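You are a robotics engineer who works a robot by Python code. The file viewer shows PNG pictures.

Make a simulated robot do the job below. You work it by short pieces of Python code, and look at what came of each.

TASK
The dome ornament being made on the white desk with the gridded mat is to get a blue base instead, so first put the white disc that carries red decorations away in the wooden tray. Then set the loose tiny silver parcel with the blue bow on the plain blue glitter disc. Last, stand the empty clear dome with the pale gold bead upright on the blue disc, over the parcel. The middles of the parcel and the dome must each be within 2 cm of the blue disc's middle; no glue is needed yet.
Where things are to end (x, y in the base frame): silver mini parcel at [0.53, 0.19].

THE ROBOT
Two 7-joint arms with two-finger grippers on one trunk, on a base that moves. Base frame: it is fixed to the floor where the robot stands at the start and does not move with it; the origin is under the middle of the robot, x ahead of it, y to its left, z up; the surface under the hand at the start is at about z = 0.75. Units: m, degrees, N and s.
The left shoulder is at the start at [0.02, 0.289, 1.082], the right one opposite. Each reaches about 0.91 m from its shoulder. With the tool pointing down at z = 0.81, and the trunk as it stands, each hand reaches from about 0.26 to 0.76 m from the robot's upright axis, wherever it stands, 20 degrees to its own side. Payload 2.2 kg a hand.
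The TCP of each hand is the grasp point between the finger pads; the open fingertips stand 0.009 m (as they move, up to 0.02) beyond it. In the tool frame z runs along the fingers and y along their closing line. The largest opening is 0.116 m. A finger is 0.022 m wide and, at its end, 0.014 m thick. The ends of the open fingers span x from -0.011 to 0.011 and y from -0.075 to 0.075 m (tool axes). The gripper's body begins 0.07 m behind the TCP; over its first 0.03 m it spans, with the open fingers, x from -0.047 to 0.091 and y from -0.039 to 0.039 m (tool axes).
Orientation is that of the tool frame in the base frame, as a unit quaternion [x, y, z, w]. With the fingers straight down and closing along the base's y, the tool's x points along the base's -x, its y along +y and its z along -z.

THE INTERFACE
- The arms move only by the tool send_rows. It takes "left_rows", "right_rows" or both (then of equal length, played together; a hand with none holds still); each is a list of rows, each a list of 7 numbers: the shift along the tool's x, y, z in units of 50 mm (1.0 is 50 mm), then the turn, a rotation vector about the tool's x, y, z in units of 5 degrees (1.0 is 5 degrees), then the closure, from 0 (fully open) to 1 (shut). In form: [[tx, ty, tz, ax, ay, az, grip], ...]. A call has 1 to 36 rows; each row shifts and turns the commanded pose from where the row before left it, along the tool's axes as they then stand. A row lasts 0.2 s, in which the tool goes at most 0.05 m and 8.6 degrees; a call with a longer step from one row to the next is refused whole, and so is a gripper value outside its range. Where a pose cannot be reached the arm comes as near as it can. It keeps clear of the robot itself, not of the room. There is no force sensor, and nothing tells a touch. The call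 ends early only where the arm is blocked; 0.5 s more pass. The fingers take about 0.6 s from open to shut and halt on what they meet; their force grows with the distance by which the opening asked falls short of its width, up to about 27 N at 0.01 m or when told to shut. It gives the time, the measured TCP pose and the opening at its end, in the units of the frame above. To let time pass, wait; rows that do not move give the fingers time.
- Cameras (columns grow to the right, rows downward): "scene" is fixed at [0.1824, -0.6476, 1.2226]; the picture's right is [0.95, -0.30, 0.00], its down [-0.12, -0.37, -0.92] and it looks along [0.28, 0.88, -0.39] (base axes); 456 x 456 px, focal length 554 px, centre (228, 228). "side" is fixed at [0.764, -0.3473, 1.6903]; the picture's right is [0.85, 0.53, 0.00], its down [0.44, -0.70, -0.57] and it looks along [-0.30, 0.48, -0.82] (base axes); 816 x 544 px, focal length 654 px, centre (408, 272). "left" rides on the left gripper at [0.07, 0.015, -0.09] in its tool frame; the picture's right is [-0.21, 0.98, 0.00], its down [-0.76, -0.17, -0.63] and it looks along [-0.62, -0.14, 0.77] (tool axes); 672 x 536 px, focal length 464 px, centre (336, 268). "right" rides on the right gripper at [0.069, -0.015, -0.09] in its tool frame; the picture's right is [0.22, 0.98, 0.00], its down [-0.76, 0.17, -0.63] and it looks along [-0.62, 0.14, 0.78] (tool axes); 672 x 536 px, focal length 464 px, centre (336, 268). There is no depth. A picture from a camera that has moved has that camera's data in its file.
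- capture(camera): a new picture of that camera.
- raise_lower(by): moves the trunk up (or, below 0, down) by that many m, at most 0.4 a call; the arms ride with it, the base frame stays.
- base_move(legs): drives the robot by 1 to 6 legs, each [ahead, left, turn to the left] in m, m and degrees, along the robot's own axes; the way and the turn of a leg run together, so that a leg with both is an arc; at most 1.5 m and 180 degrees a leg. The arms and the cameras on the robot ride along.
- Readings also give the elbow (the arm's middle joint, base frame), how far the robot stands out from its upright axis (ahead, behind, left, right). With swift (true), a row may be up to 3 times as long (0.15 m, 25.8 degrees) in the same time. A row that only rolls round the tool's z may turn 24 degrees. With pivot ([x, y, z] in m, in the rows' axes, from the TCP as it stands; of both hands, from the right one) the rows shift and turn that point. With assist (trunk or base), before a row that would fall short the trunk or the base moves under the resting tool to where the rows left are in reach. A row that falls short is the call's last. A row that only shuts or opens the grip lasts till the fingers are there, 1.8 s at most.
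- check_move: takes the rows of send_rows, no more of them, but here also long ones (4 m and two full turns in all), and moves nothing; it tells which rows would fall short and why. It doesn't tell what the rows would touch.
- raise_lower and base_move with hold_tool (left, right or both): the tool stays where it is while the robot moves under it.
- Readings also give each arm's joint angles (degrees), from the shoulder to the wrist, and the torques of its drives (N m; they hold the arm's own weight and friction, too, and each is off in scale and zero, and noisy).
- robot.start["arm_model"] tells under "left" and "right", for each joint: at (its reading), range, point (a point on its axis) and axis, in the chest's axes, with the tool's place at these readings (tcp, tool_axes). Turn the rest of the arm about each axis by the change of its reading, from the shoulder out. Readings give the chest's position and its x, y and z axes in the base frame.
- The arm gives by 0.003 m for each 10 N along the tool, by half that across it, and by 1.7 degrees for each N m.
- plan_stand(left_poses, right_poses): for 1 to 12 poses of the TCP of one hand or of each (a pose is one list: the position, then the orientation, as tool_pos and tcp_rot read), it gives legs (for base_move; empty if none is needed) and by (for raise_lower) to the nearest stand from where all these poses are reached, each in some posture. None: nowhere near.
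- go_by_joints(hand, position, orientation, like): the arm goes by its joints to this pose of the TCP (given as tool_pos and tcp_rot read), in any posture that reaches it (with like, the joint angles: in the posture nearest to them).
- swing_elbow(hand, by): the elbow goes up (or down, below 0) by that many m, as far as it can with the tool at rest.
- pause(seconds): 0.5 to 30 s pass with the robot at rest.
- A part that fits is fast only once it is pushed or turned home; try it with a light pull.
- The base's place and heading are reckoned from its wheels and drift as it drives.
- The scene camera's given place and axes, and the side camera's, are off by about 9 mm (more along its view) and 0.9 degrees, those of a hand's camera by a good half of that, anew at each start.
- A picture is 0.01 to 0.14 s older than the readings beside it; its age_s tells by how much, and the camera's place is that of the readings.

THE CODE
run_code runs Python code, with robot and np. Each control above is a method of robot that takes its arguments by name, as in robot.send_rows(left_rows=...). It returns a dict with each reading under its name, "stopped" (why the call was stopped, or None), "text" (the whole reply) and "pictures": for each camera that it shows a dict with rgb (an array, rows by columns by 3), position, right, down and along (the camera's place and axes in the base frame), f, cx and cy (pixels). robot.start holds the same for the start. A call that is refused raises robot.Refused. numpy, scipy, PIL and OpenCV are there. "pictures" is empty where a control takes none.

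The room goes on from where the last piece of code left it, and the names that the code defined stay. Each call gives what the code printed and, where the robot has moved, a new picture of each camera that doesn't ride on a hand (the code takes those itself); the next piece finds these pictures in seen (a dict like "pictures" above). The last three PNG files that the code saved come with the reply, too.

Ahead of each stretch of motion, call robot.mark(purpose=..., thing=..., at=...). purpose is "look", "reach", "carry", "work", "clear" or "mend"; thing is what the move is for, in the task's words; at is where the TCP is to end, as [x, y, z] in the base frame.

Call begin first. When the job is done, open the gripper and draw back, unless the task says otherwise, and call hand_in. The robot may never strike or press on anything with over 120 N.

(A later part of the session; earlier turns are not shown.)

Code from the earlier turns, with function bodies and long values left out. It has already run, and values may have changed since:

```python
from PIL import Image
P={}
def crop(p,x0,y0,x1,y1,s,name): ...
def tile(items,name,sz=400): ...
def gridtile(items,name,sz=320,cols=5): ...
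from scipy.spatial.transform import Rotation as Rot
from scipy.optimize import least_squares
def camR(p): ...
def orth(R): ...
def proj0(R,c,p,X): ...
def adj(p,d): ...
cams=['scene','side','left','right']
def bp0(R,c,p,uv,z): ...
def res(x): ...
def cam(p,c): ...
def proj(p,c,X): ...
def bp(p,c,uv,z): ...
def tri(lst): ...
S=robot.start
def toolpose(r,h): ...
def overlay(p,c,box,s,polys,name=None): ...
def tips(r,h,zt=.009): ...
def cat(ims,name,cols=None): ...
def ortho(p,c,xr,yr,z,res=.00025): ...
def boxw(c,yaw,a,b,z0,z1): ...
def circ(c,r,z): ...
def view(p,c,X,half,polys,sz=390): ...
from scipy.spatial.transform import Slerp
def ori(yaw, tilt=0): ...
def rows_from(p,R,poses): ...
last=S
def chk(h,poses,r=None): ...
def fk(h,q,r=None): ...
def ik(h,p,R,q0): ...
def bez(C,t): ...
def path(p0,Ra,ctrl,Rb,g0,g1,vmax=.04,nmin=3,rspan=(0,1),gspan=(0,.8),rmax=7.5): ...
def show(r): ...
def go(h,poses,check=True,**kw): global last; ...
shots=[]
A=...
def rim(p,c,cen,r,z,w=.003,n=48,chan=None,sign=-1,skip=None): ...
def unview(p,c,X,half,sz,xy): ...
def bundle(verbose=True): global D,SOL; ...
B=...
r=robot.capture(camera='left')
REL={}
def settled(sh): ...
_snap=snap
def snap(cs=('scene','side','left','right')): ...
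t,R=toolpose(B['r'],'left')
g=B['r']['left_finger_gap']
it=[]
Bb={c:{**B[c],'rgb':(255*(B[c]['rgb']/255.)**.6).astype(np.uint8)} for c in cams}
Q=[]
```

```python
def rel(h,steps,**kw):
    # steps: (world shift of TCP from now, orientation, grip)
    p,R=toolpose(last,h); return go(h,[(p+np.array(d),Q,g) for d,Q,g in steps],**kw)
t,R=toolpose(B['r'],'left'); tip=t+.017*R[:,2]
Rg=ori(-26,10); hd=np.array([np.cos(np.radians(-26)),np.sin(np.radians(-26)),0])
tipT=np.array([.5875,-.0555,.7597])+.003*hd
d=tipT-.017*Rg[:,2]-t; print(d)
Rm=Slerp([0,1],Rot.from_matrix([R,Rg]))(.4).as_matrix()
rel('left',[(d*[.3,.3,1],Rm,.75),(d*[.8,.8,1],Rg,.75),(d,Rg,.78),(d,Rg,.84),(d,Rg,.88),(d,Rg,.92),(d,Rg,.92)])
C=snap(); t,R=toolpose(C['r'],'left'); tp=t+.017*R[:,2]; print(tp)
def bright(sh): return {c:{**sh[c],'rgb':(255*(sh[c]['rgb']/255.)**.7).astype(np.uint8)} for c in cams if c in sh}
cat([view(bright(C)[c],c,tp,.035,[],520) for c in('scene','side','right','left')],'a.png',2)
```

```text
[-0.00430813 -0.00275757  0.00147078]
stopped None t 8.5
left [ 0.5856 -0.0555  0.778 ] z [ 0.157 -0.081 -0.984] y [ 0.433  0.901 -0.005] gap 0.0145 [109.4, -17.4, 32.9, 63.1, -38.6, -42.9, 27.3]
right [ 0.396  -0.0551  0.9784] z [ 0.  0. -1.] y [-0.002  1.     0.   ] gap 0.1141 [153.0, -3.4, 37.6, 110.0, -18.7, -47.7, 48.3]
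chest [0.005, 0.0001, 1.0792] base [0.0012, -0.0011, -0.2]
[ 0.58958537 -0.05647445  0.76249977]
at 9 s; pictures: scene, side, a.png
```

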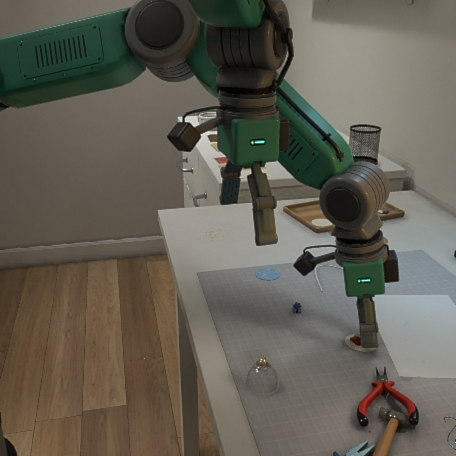

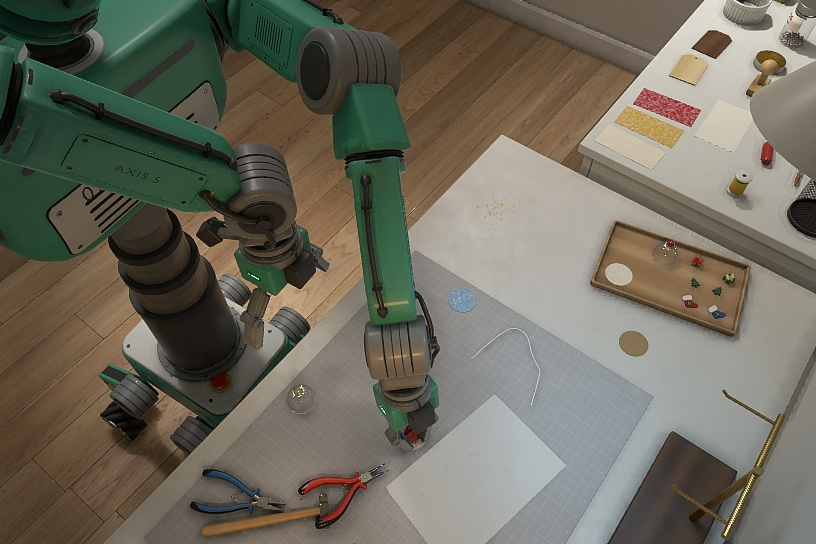

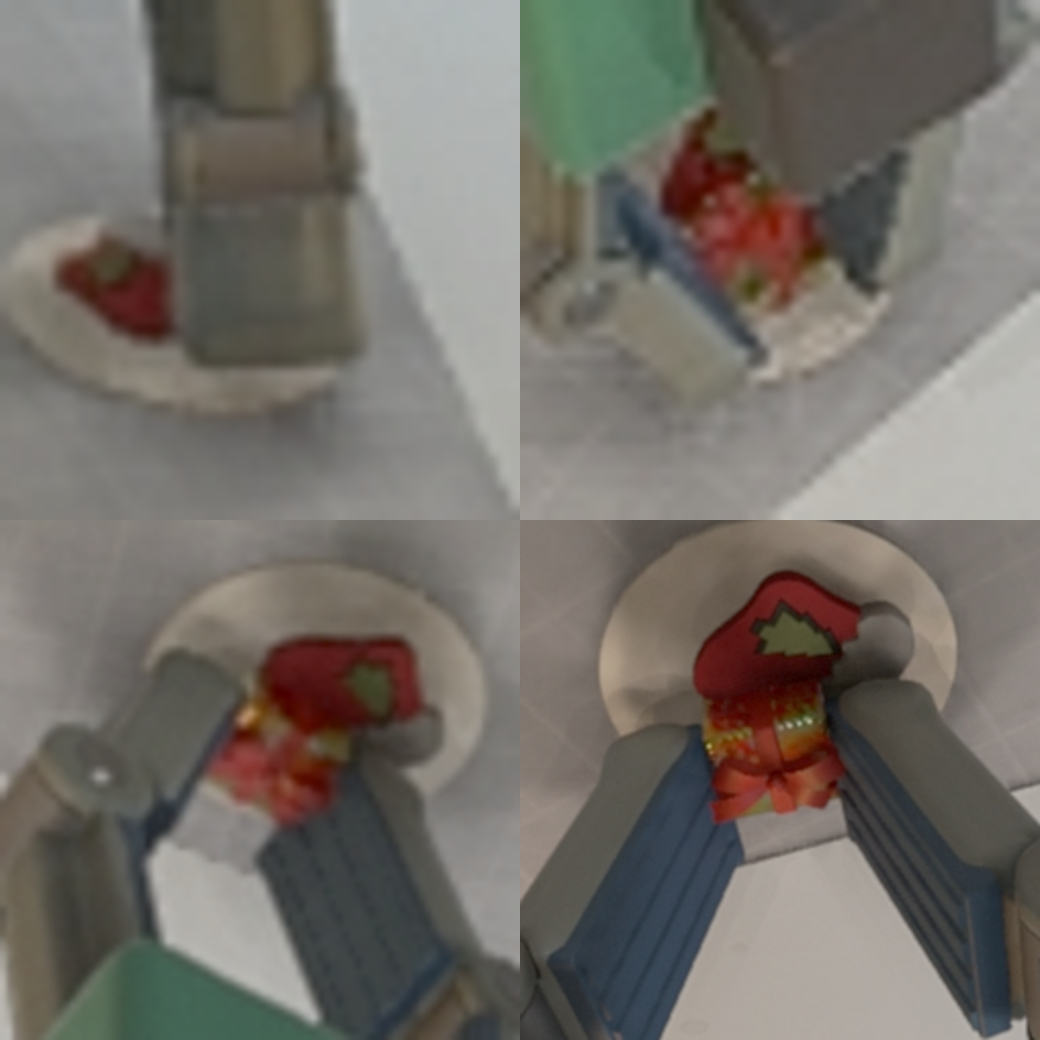

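```python
def fitcirc(p,c,pts,r,x0):
    R,cc=cam(p,c); d=np.c_[(pts[:,0]-p['cx'])/p['f'],(pts[:,1]-p['cy'])/p['f'],np.ones(len(pts))]@R.T
    def f(q):
        X=cc+d*((q[2]-cc[2])/d[:,2])[:,None]; return (np.linalg.norm(X[:,:2]-q[:2],axis=1)-r)/.0001
    s=least_squares(f,x0,loss='cauchy',x_scale=.001); return s.x,(np.abs(s.fun)<2).sum(),len(pts)
for nm,sh,cen in[('A',A,(.5875,-.0483)),('B',B,(.582,-.0508)),('C',C,(.5815,-.0513))]:
    pts=rim(sh['left'],'left',cen,.0233,.7535,w=.0025,n=120)
    q,n,m=fitcirc(sh['left'],'left',pts,.0233,[*cen,.7535]); t,R=toolpose(sh['r'],'left')
    print(nm,q.round(4),n,m,'tip above disc',(t+.017*R[:,2])[2]-q[2],'disc in tool',R.T@(q-t))
overlay(C['left'],'left',(200,60,480,330),3.5,tips(C['r'],'left',.017)+[circ(q,.0233,q[2])]+boxw(q[:2]+[.0057,-.0043],-26,.0142,.0142,q[2],q[2]+.0095),'b.png')
```

```text
A [ 0.5875 -0.0484  0.7536] 109 117 tip above disc 0.05074004099823881 disc in tool [0.00856563 0.00235023 0.06700985]
B [ 0.5829 -0.0506  0.7527] 70 112 tip above disc 0.0054903467816160845 disc in tool [ 0.01256397 -0.00257794  0.02037594]
C [ 0.5816 -0.0499  0.7542] 64 111 tip above disc 0.008332362911066205 disc in tool [0.01136766 0.00243286 0.02342916]
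at 9 s; pictures: b.png
```

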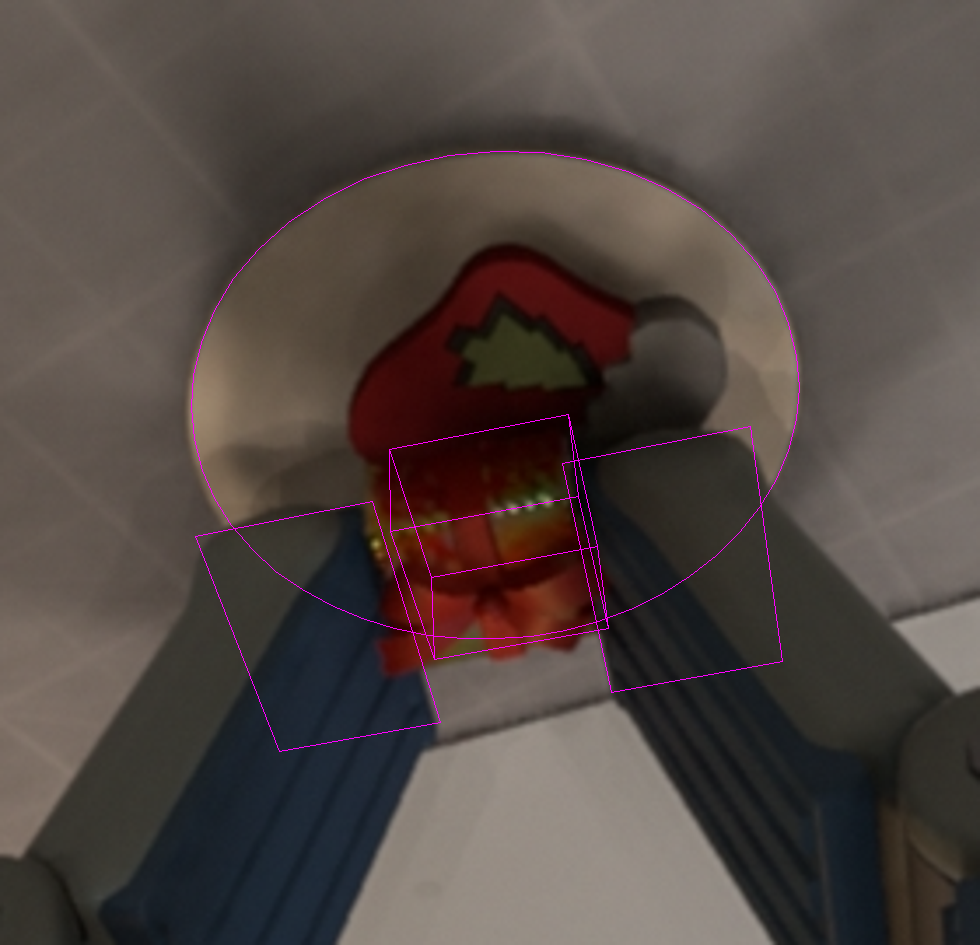

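```python
robot.mark(purpose='carry',thing='white disc with red decorations',at=[.729,.446,.781])
p,R=toolpose(last,'left')
ps=path(p,R,[p+[0,0,.025],p+[.003,.012,.04]],R,.92,.92,vmax=.014,nmin=4)
if go('left',ps):
    E=snap(); t,R=toolpose(E['r'],'left'); tp=t+.017*R[:,2]; print(tp)
    cat([view(bright(E)[c],c,tp,.035,[],520) for c in('scene','side','right','left')],'a.png',2)
    cat([Image.fromarray(bright(sh)['left']['rgb']).crop((200,60,480,330)).resize((700,675),Image.BICUBIC) for sh in(C,E)],'b.png')
```

```text
stopped None t 10.2
left [ 0.589  -0.0433  0.8171] z [ 0.153 -0.08  -0.985] y [ 0.435  0.9   -0.005] gap 0.0025 [114.1, -15.0, 34.5, 66.1, -37.1, -44.9, 25.7]
right [ 0.3963 -0.0548  0.9784] z [ 0.  0. -1.] y [-0.002  1.     0.   ] gap 0.1141 [153.1, -3.4, 37.7, 110.1, -18.7, -47.7, 48.4]
chest [0.0036, -0.0007, 1.0794] base [0.0012, -0.0011, -0.2]
[ 0.59267507 -0.0454541   0.80100472]
at 10 s; pictures: scene, side, a.png, b.png
```

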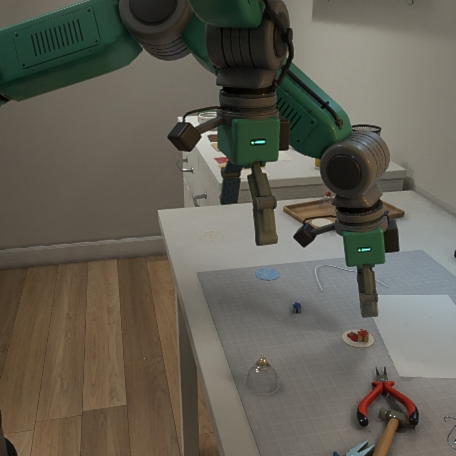

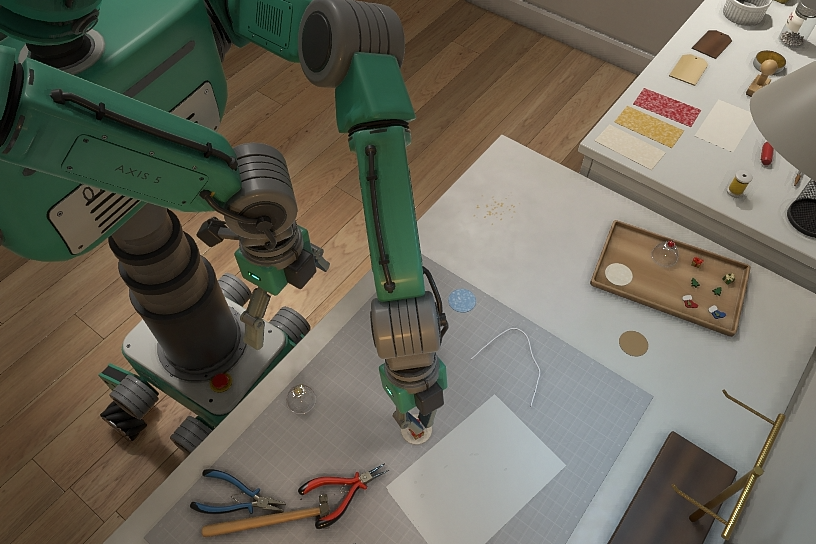

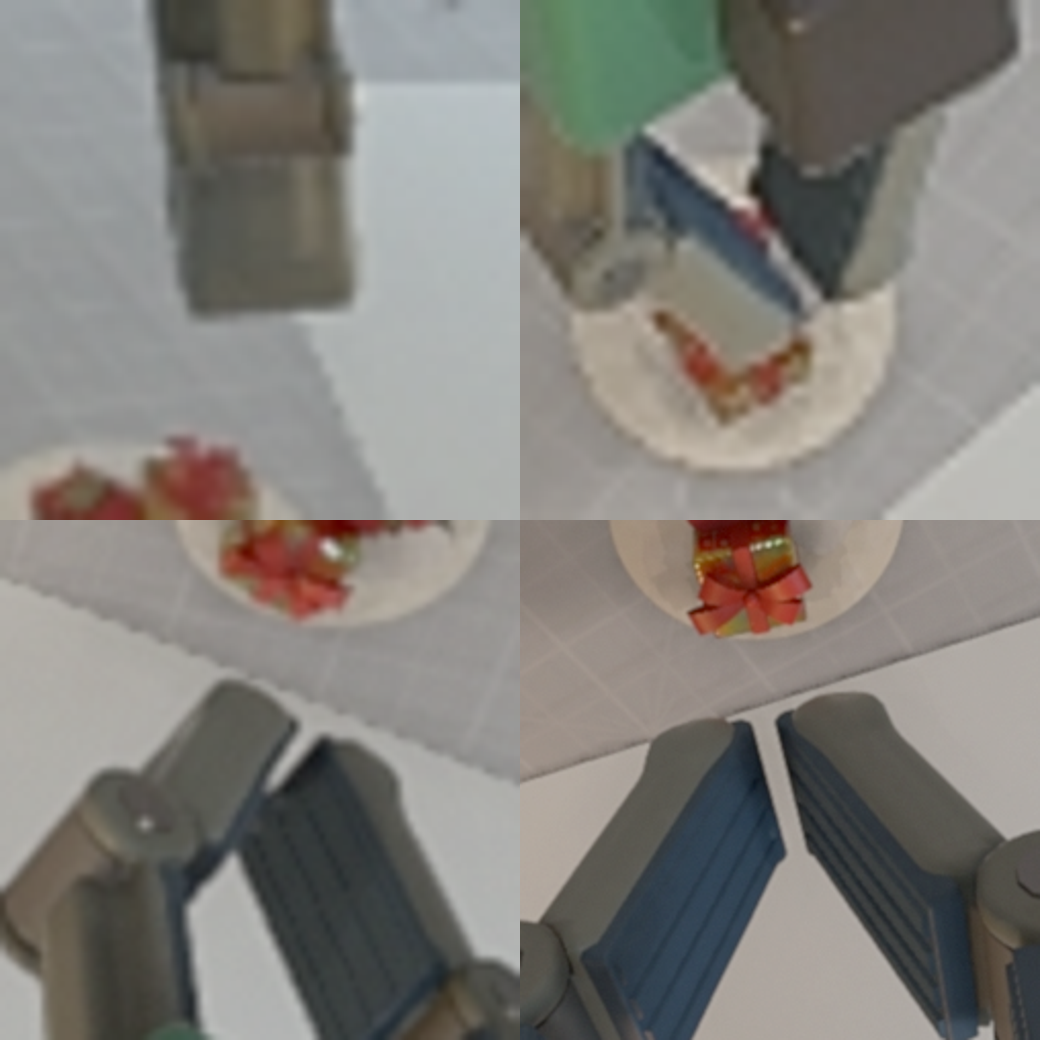

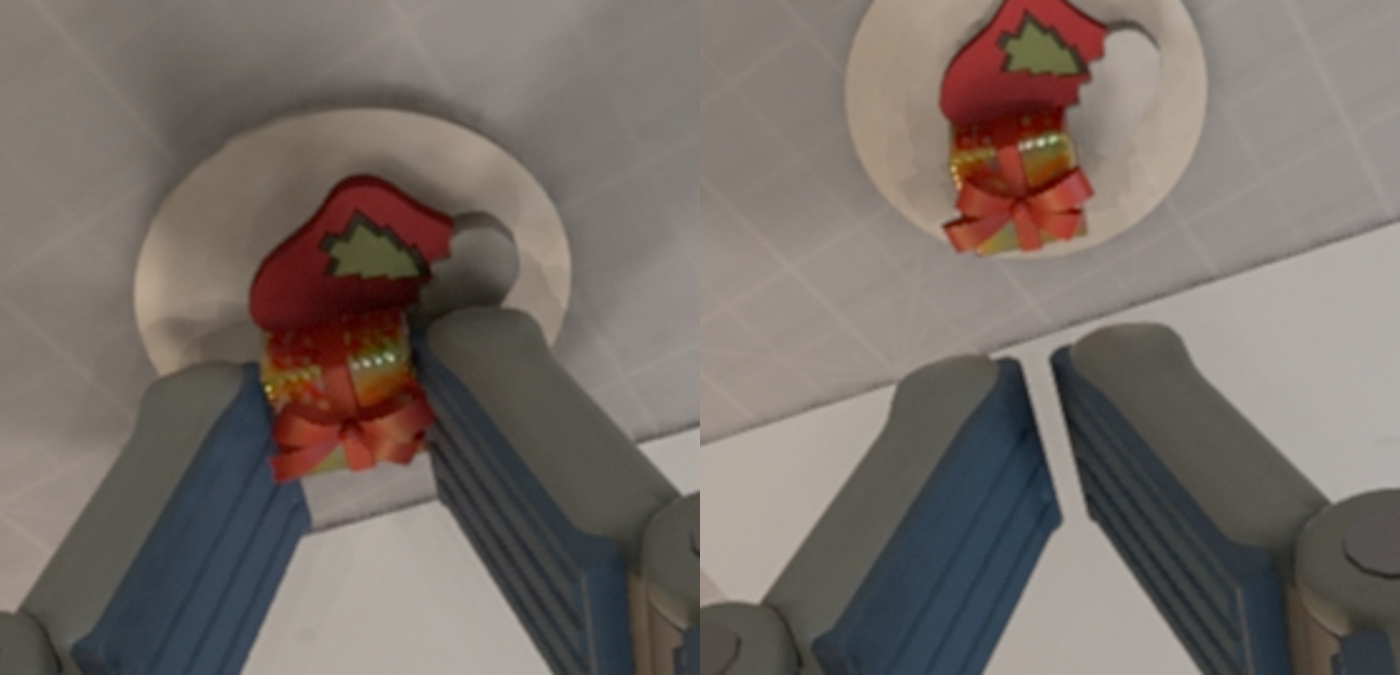

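```python
it=[]
for nm,sh in[('A',A),('B',B),('C',C),('E',E)]:
    t,R=toolpose(sh['r'],'left'); g=sh['r']['left_finger_gap']; pb=bright(sh)['left']
    for sx,sy in[(1,-1),(-1,-1),(1,1),(-1,1)]:
        uv=proj(pb,'left',t+R@np.array([sx*.011,sy*(g+.0007)/2,.0169])); it.append((pb,uv,18,f'{nm} {sx} {sy}'))
gridtile(it,'a.png',cols=4,sz=360)
pts=rim(E['left'],'left',(.579,-.047),.0233,.7535,w=.005,n=120)
q,n,m=fitcirc(E['left'],'left',pts,.0233,[.579,-.047,.7535]); print(q,n,m)
cat([ortho(E['left'],'left',(q[0]-.03,q[0]+.03),(q[1]-.03,q[1]+.03),z,.00011) for z in(q[2],q[2]+.0028,q[2]+.0095)],'c.png')
for tl in(0,2,4,6):
    print(tl,chk('left',[((.585,-.05,.776),ori(-25,tl),.7),((.60,.05,.82),ori(-20,tl),.7),((.71,.42,.82),ori(10,tl),.7),((.722,.440,.777),ori(10,tl),.7)]))
```

```text
[ 0.57511219 -0.04460911  0.75887637] 12 99
0 left hand would fall short: row 4 (row 4: the arm is stretched; short by 0.047 m and 0.0 degrees; no clear posture reaches the last pose from here; it does with the base 0.1 m ahead and 0.0 to the left; it does with the tool turned by [5.0, -30.0, 0.0] degrees about the base axes; with assist the robot looks for a place from which the rows are in reach)
2 left hand would fall short: row 4 (row 4: the arm is stretched; short by 0.028 m and 0.0 degrees; no clear posture reaches the last pose from here; it does with the base 0.1 m ahead and 0.0 to the left; it does with the tool turned by [25.0, -17.0, 1.0] degrees about the base axes; with assist the robot looks for a place from which the rows are in reach)
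4 left hand would fall short: row 4 (row 4: the arm is stretched; short by 0.013 m and 0.0 degrees; the last pose is in reach with the trunk moved by -0.05 m; with assist the robot looks for a place from which the rows are in reach)
6 every row is in reach
at 10 s; pictures: scene, side, a.png, c.png
```

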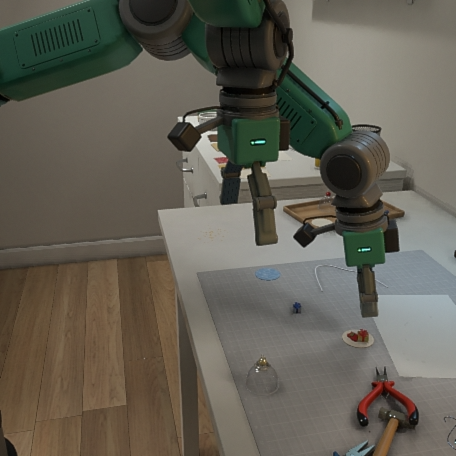

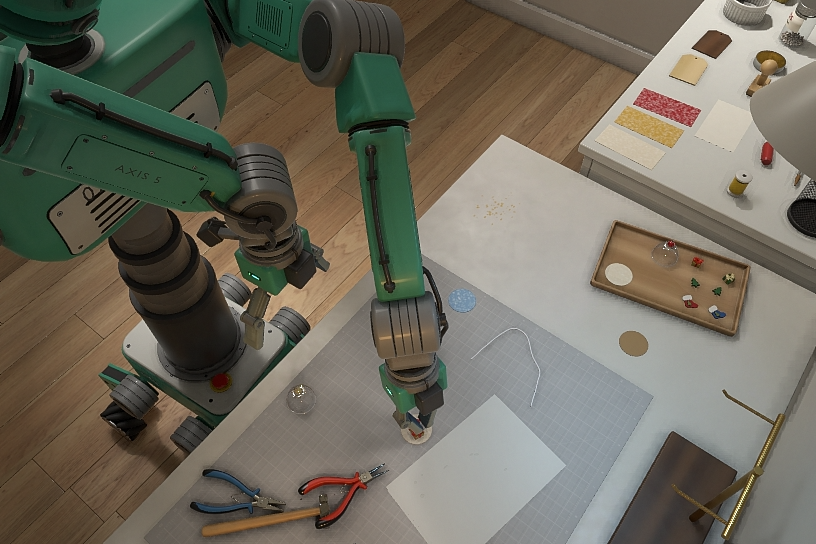

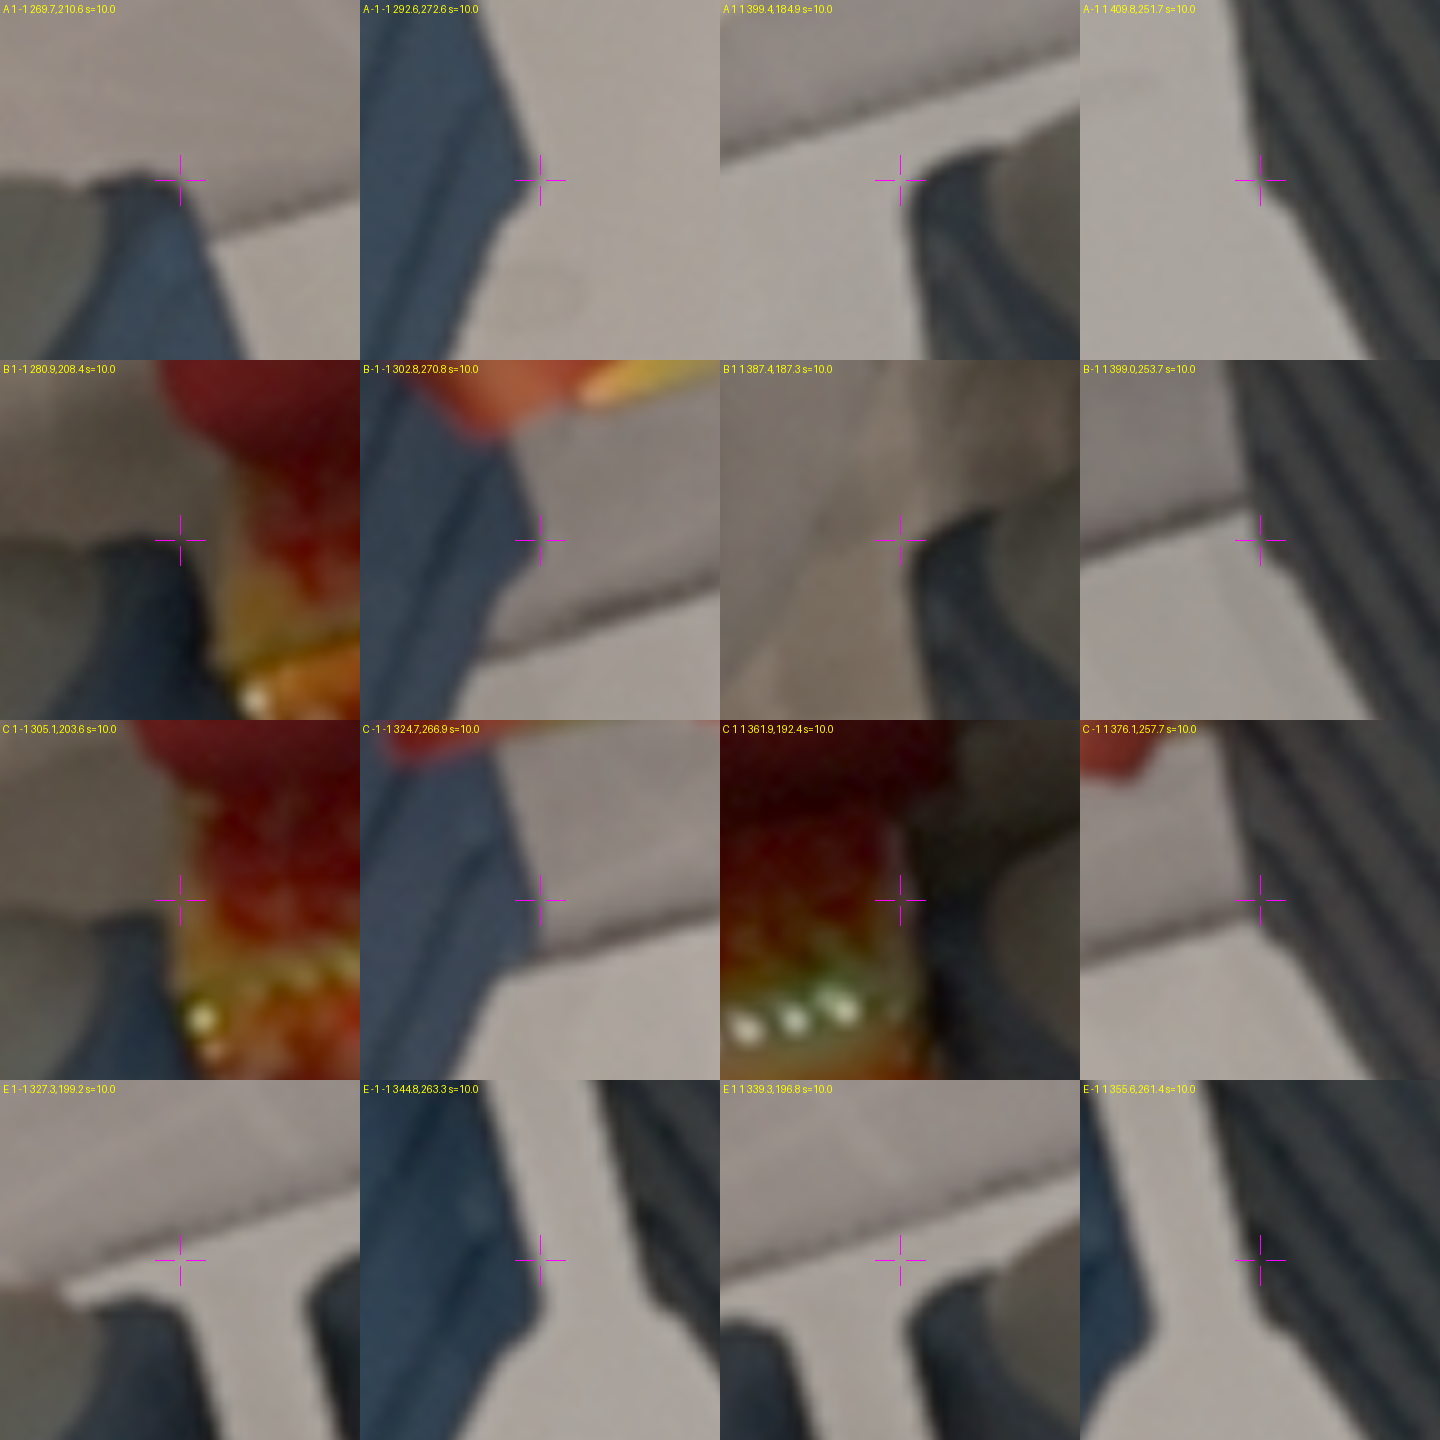

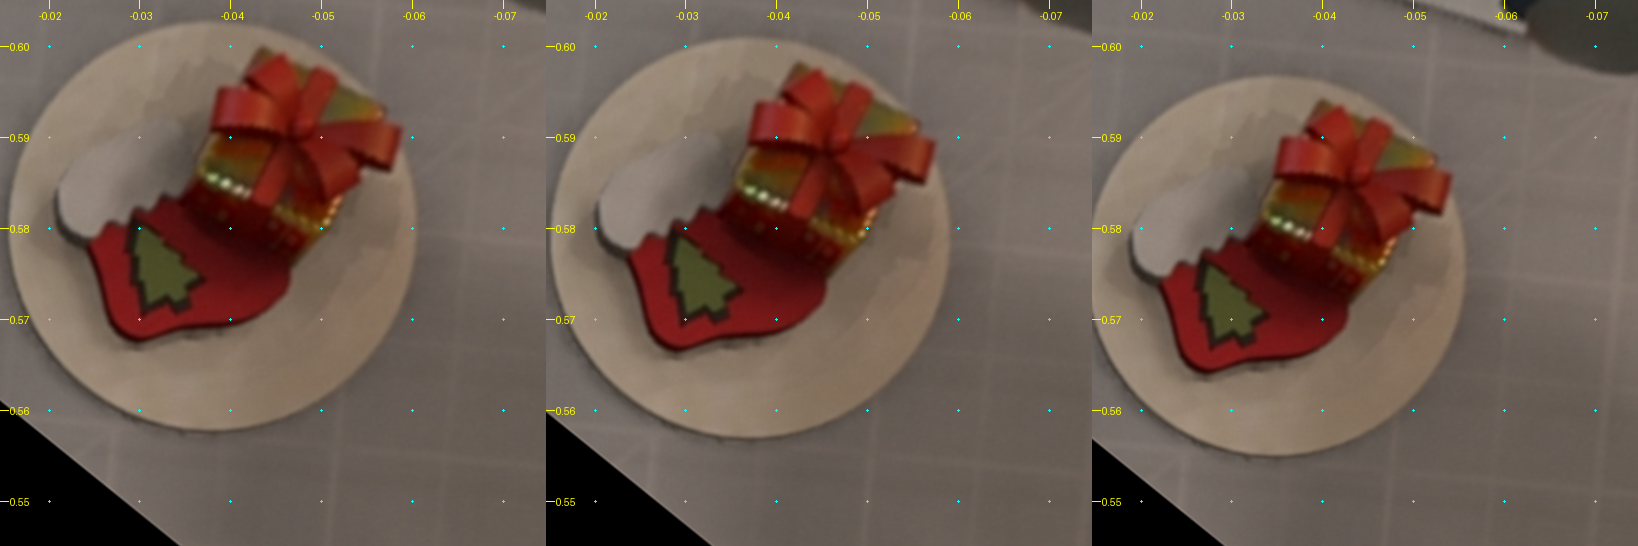

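```python
def ztip(g): return float(np.interp(g,[.0025,.0145,.0278,.034,.05],[.0148,.0158,.0167,.0169,.0169]))
pts=rim(E['left'],'left',(.5825,-.040),.0233,.7535,w=.003,n=120)
q,n,m=fitcirc(E['left'],'left',pts,.0233,[.5825,-.040,.7535]); print(q,n,m)
for c in('right','side','scene'):
    pts=rim(E[c],c,q[:2],.0233,.7535,w=.003,n=60); X=np.array([bp(E[c],c,u,.7535)[:2] for u in pts])
    s=least_squares(lambda a:(np.linalg.norm(X-a,axis=1)-.0233)/.0005,q[:2],loss='cauchy',x_scale=.001); print(c,s.x)
cat([ortho(E['left'],'left',(q[0]-.03,q[0]+.03),(q[1]-.03,q[1]+.03),z,.0001) for z in(q[2]+.0028,q[2]+.0095)],'c.png')
for tl in(7,8,9):
    print(tl,chk('left',[((.585,-.05,.776),ori(-25,3),.7),((.60,.05,.82),ori(-20,3),.7),((.715,.43,.82),ori(10,tl),.7),((.730,.440,.777),ori(10,tl),.7)]))
```

```text
[ 0.58275851 -0.03969869  0.75359424] 113 118
right [ 0.58185167 -0.03910773]
side [ 0.58201684 -0.03952953]
scene [ 0.58213854 -0.03978866]
7 left hand would fall short: row 4 (row 4: the arm is stretched; short by 0.006 m and 0.0 degrees; the last pose is in reach with the trunk moved by -0.05 m; with assist the robot looks for a place from which the rows are in reach)
8 every row is in reach
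9 every row is in reach
at 10 s; pictures: scene, side, c.png
```

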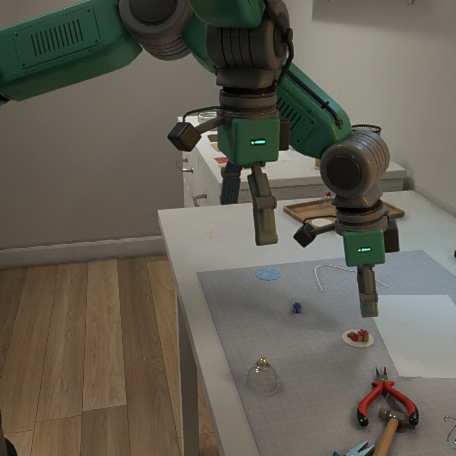

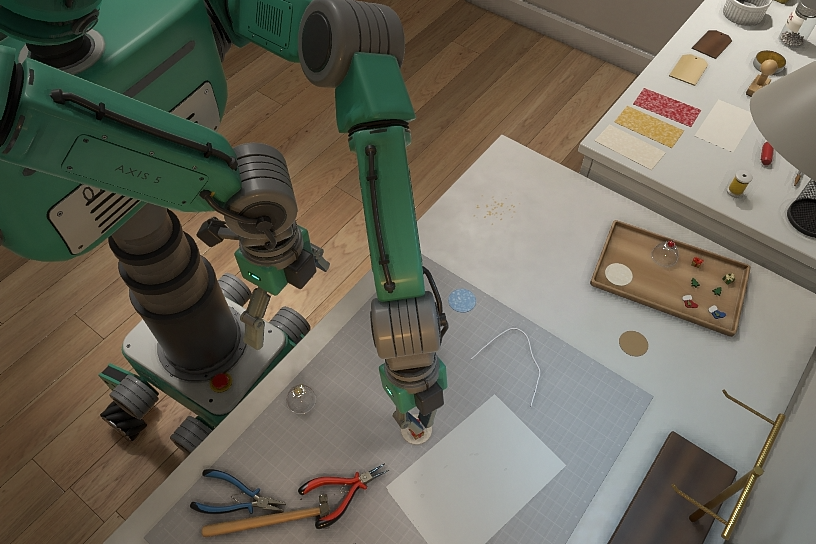

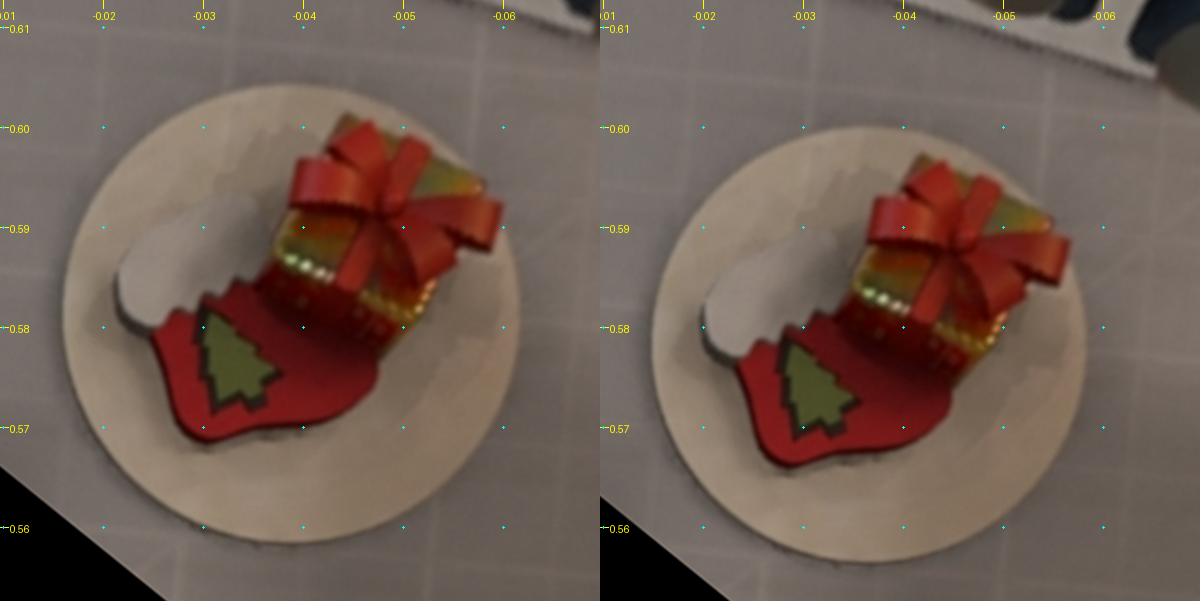

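```python
Rg=ori(-27.5,3); zt=Rg[:,2]; hd=np.array([np.cos(np.radians(-27.5)),np.sin(np.radians(-27.5)),0])
tipT=np.array([.5875,-.045,q[2]+.0052])-.0005*hd
T=tipT-.0166*zt
t,R=toolpose(E['r'],'left'); d=T-t; print(T,d)
robot.mark(purpose='mend',thing='white disc with red decorations',at=list(map(float,T)))
sl=Slerp([0,1],Rot.from_matrix([R,Rg]))
st=[(d*[.3,.3,.08],sl(.35).as_matrix(),.75),(d*[.7,.7,.22],sl(.75).as_matrix(),.75),(d*[1,1,.42],Rg,.75),(d*[1,1,.6],Rg,.75),(d*[1,1,.75],Rg,.75),(d*[1,1,.87],Rg,.75),(d*[1,1,.95],Rg,.75),(d,Rg,.75)]
def where_disc(sh,cen,h='left',r=.0233,z=.7535,**kw):
    pts=rim(sh[h],h,cen,r,z,w=.0028,n=120,**kw); q,n,m=fitcirc(sh[h],h,pts,r,[*cen[:2],z])
    pts=rim(sh[h],h,q[:2],r,q[2],w=.0012,n=120,**kw); q,n,m=fitcirc(sh[h],h,pts,r,q)
    t,R=toolpose(sh['r'],h); tip=t+ztip(sh['r'][h+'_finger_gap'])*R[:,2]
    print('disc',q.round(4),n,m,'tip',tip.round(4),'tip-disc',(tip-q).round(4)); return q,tip
if rel('left',st):
    F=snap(); q,tip=where_disc(F,(.5825,-.0397))
    cat([view(bright(F)[c],c,tip,.035,[],520) for c in('scene','side','right')]+[view(bright(F)['left'],'left',tip+[-.005,0,0],.035,tips(F['r'],'left',.0166)+[circ(q,.0233,q[2])],520)],'a.png',2)
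```

```text
[ 0.58628588 -0.04436797  0.77537149] [-0.00377908 -0.00027004 -0.04237683]
stopped None t 11.9
left [ 0.5867 -0.0429  0.7764] z [ 0.052 -0.025 -0.998] y [0.462 0.887 0.002] gap 0.0272 [106.0, -17.2, 33.9, 55.9, -35.8, -53.3, 20.1]
right [ 0.3958 -0.0548  0.9786] z [ 0.  0. -1.] y [-0.002  1.     0.   ] gap 0.1141 [153.1, -3.4, 37.7, 110.1, -18.7, -47.7, 48.4]
chest [0.0031, -0.0007, 1.0795] base [0.0013, -0.0011, -0.2]
disc [ 0.5836 -0.039   0.7537] 73 111 tip [ 0.589  -0.0439  0.7598] tip-disc [ 0.0055 -0.0049  0.0061]
at 12 s; pictures: scene, side, a.png
```

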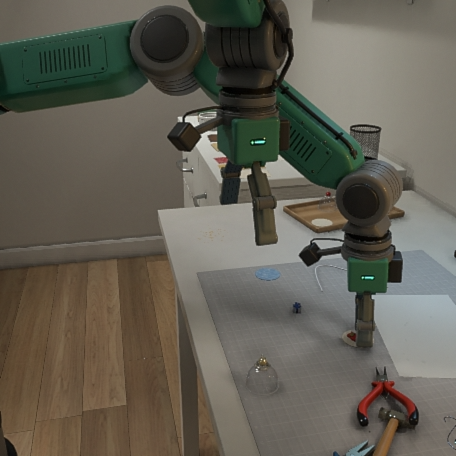

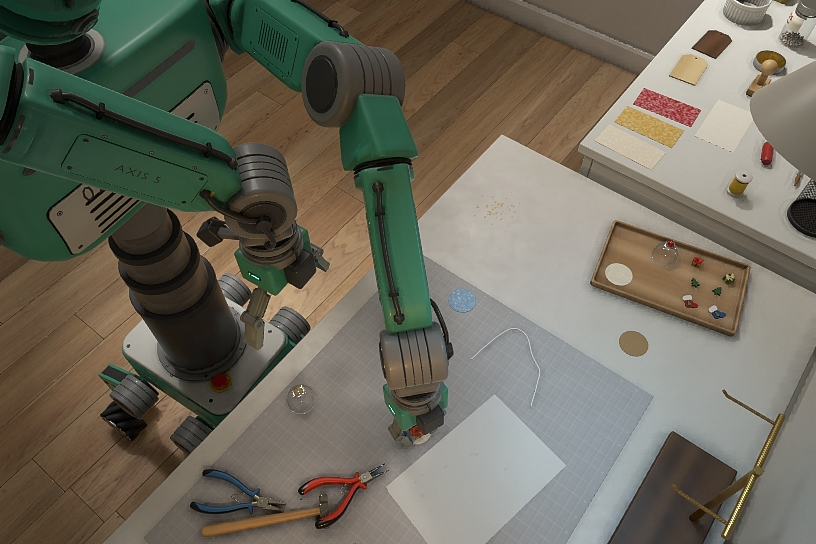

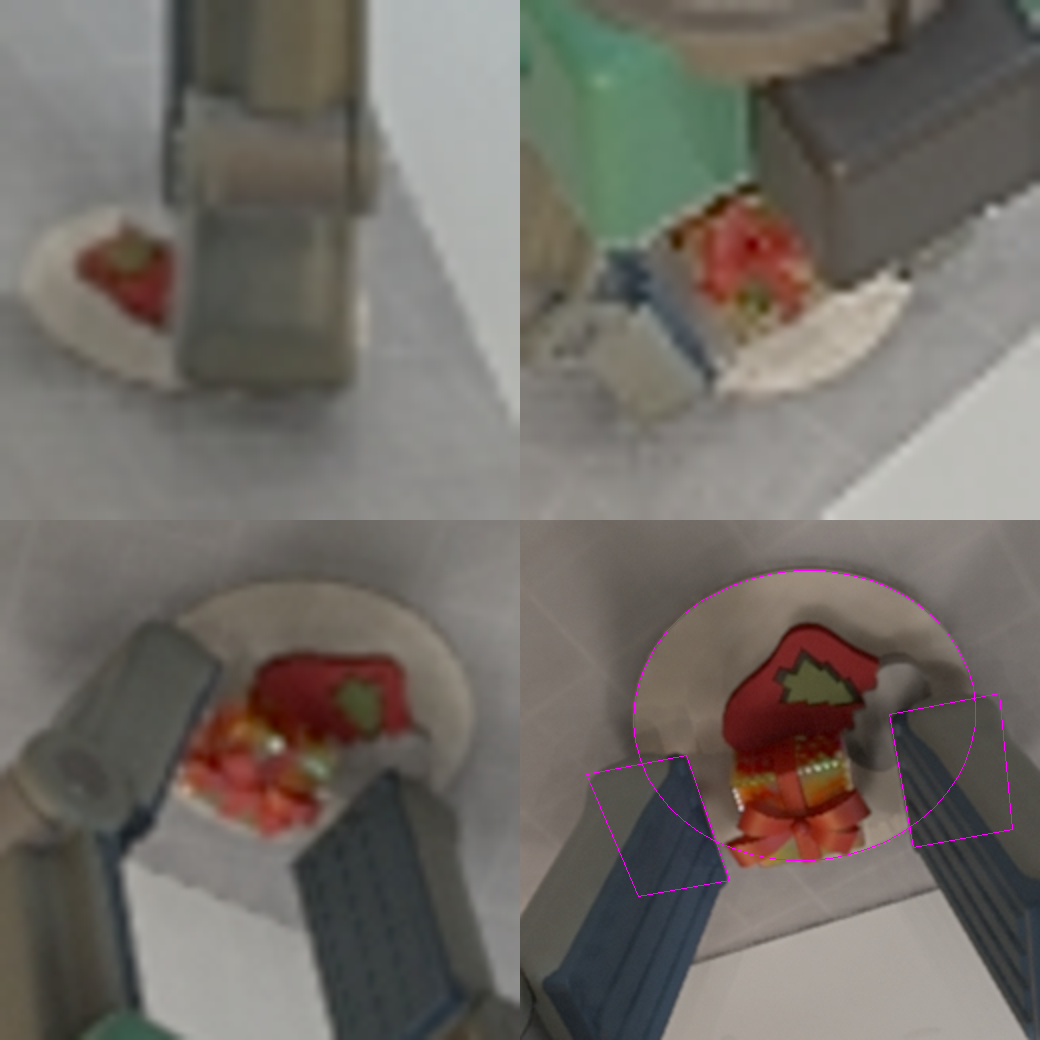

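```python
d=np.array([-.0006,-.0003,-.0026]); p,R=toolpose(last,'left')
if rel('left',[(d*.4,R,.79),(d*.8,R,.82),(d,R,.85),(d,R,.885),(d,R,.885)]):
    H=snap(); q,tip=where_disc(H,(.5830,-.0394))
    cat([view(bright(H)[c],c,tip,.035,[],520) for c in('scene','side','right')]+[view(bright(H)['left'],'left',tip+[-.005,0,0],.035,tips(H['r'],'left',.0158)+[circ(q,.0233,q[2])],520)],'a.png',2)
```

```text
stopped None t 13.5
left [ 0.5844 -0.0447  0.7754] z [ 0.059 -0.019 -0.998] y [0.46  0.888 0.011] gap 0.0156 [106.1, -17.6, 33.6, 56.0, -35.9, -53.1, 20.5]
right [ 0.3948 -0.0563  0.979 ] z [ 0.  0. -1.] y [-0.002  1.     0.   ] gap 0.1141 [153.0, -3.4, 37.6, 110.0, -18.7, -47.7, 48.3]
chest [0.0039, -0.0008, 1.0792] base [0.0011, -0.0012, -0.2]
disc [ 0.5821 -0.0406  0.7536] 71 108 tip [ 0.5873 -0.0457  0.7595] tip-disc [ 0.0052 -0.0051  0.006 ]
at 14 s; pictures: scene, side, a.png
```

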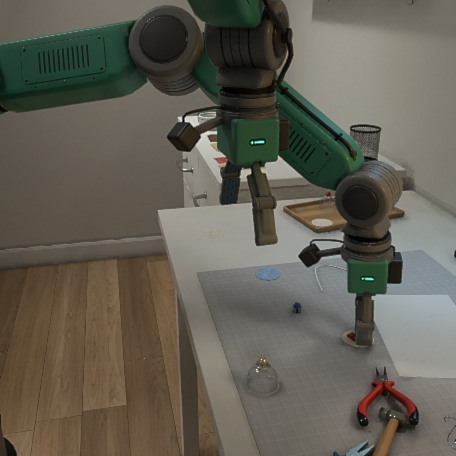

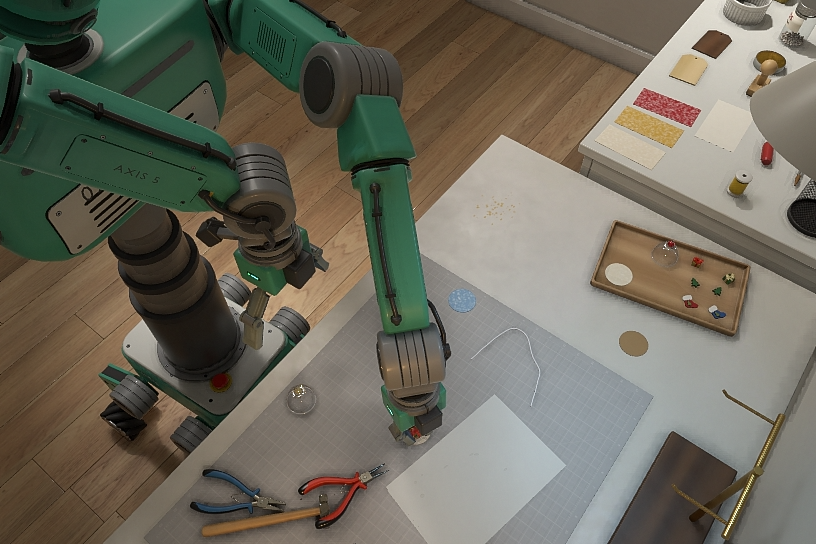

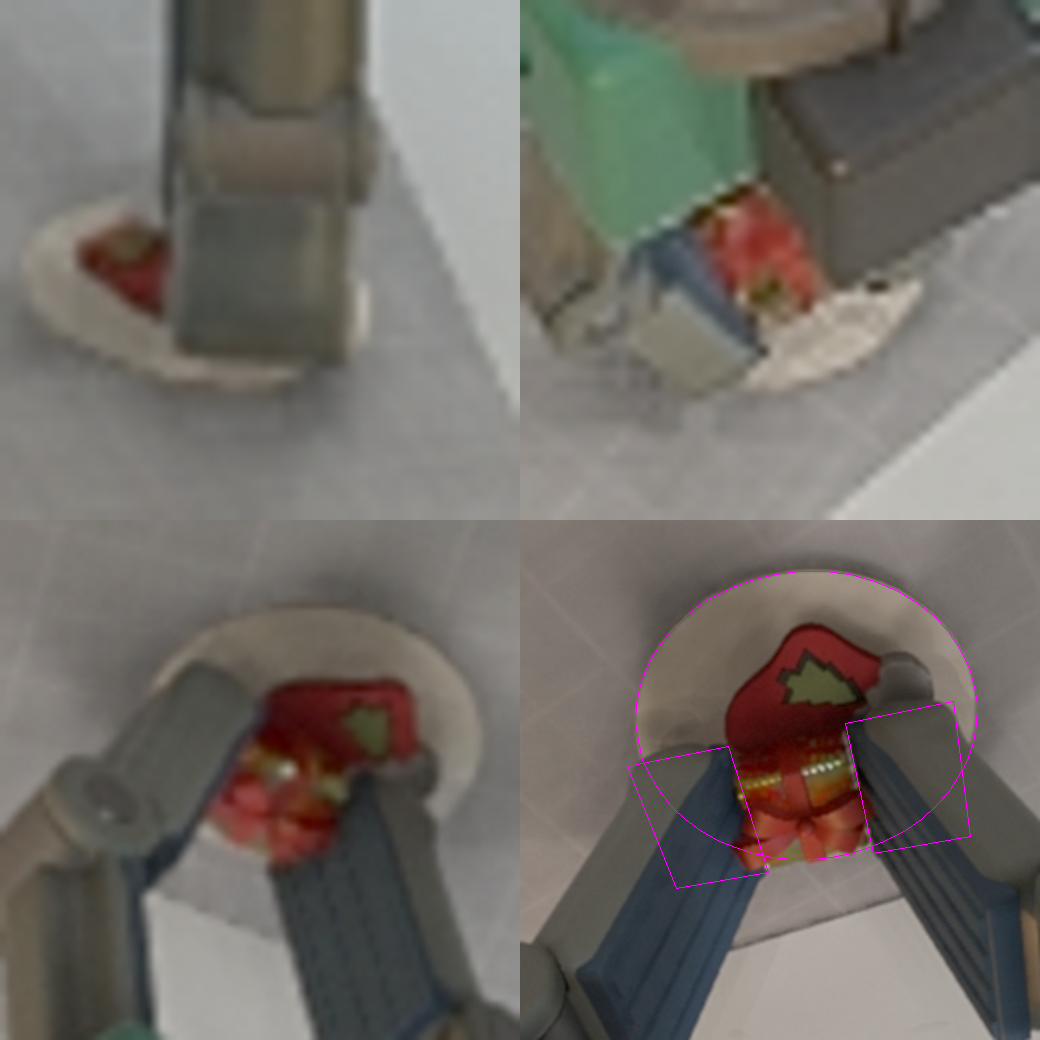

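```python
for nm,sh in[('A',A),('B',B),('C',C),('E',E),('F',F),('H',H)]:
    print(nm,sh['raw']['left_joint torques'],sh['raw']['left_tool_pos'],np.round(sh['r']['left_tool_pos'],4), np.round(sh['r']['right_tool_pos'],4))
cat([Image.fromarray((255*(sh['left']['rgb']/255.)**.55).astype(np.uint8)).crop((250,110,440,290)).resize((760,720),Image.BICUBIC) for sh in(C,H)],'b.png')
```

```text
A [25.55, 7.34, 1.78, -6.49, 0.12, 0.19, 0.0] [0.5839, -0.0476, 0.8211] [ 0.5838 -0.0491  0.8211] [ 0.3974 -0.0539  0.9775]
B [25.89, 5.58, 1.78, -6.09, 0.13, 0.26, 0.05] [0.5894, -0.0528, 0.7754] [ 0.5919 -0.0528  0.775 ] [ 0.3974 -0.054   0.9776]
C [23.37, 5.27, 1.55, -5.25, -0.02, 0.11, -0.01] [0.5856, -0.0555, 0.778] [ 0.5869 -0.0551  0.7792] [ 0.3972 -0.0541  0.9776]
E [25.55, 6.58, 2.55, -6.35, 0.2, 0.11, -0.05] [0.589, -0.0433, 0.8171] [ 0.5901 -0.0441  0.8177] [ 0.3974 -0.0538  0.9775]
F [23.81, 3.38, 1.73, -4.46, 0.33, -0.03, 0.15] [0.5867, -0.0429, 0.7764] [ 0.5882 -0.0435  0.7764] [ 0.3973 -0.0538  0.9776]
H [21.17, 6.05, 0.21, -4.1, -0.24, -0.1, 0.02] [0.5844, -0.0447, 0.7754] [ 0.5864 -0.0454  0.7754] [ 0.3977 -0.0542  0.9786]
at 14 s; pictures: b.png
```

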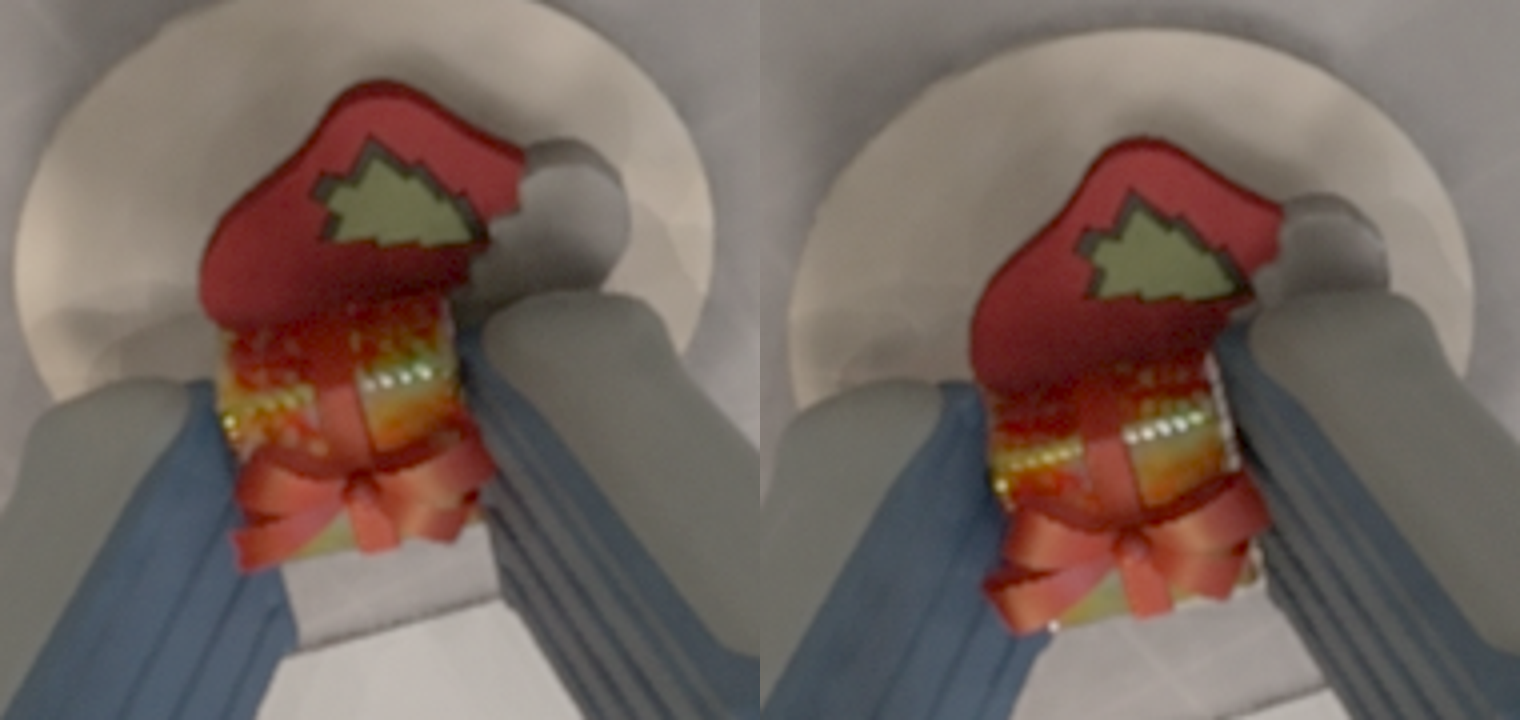

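```python
robot.mark(purpose='carry',thing='white disc with red decorations',at=[.729,.44,.777])
p,R=toolpose(last,'left')
ps=path(p,R,[p+[0,0,.016],p+[.001,.005,.025]],R,.885,.885,vmax=.011,nmin=3)
if go('left',ps):
    I=snap(); t,R=toolpose(I['r'],'left'); dz=t-toolpose(H['r'],'left')[0]
    q2,tip=where_disc(I,q+dz,z=q[2]+dz[2])
    cat([view(bright(I)[c],c,tip,.035,[],520) for c in('scene','side','right')],'a.png',3)
    cat([Image.fromarray((255*(sh['left']['rgb']/255.)**.55).astype(np.uint8)).crop((230,100,450,290)).resize((770,665),Image.BICUBIC) for sh in(H,I)],'b.png')
```

```text
stopped None t 14.6
left [ 0.5865 -0.0383  0.7986] z [ 0.054 -0.024 -0.998] y [0.462 0.887 0.004] gap 0.015 [108.5, -15.5, 36.2, 58.1, -37.4, -54.6, 21.0]
right [ 0.397  -0.0557  0.9784] z [ 0.  0. -1.] y [-0.002  1.     0.   ] gap 0.1141 [153.2, -3.3, 37.7, 110.0, -18.6, -47.8, 48.3]
chest [0.0046, -0.0012, 1.0786] base [0.0013, -0.0011, -0.2]
disc [ 0.5836 -0.034   0.7723] 51 104 tip [ 0.5886 -0.0387  0.7807] tip-disc [ 0.005  -0.0047  0.0084]
at 15 s; pictures: scene, side, a.png, b.png
```

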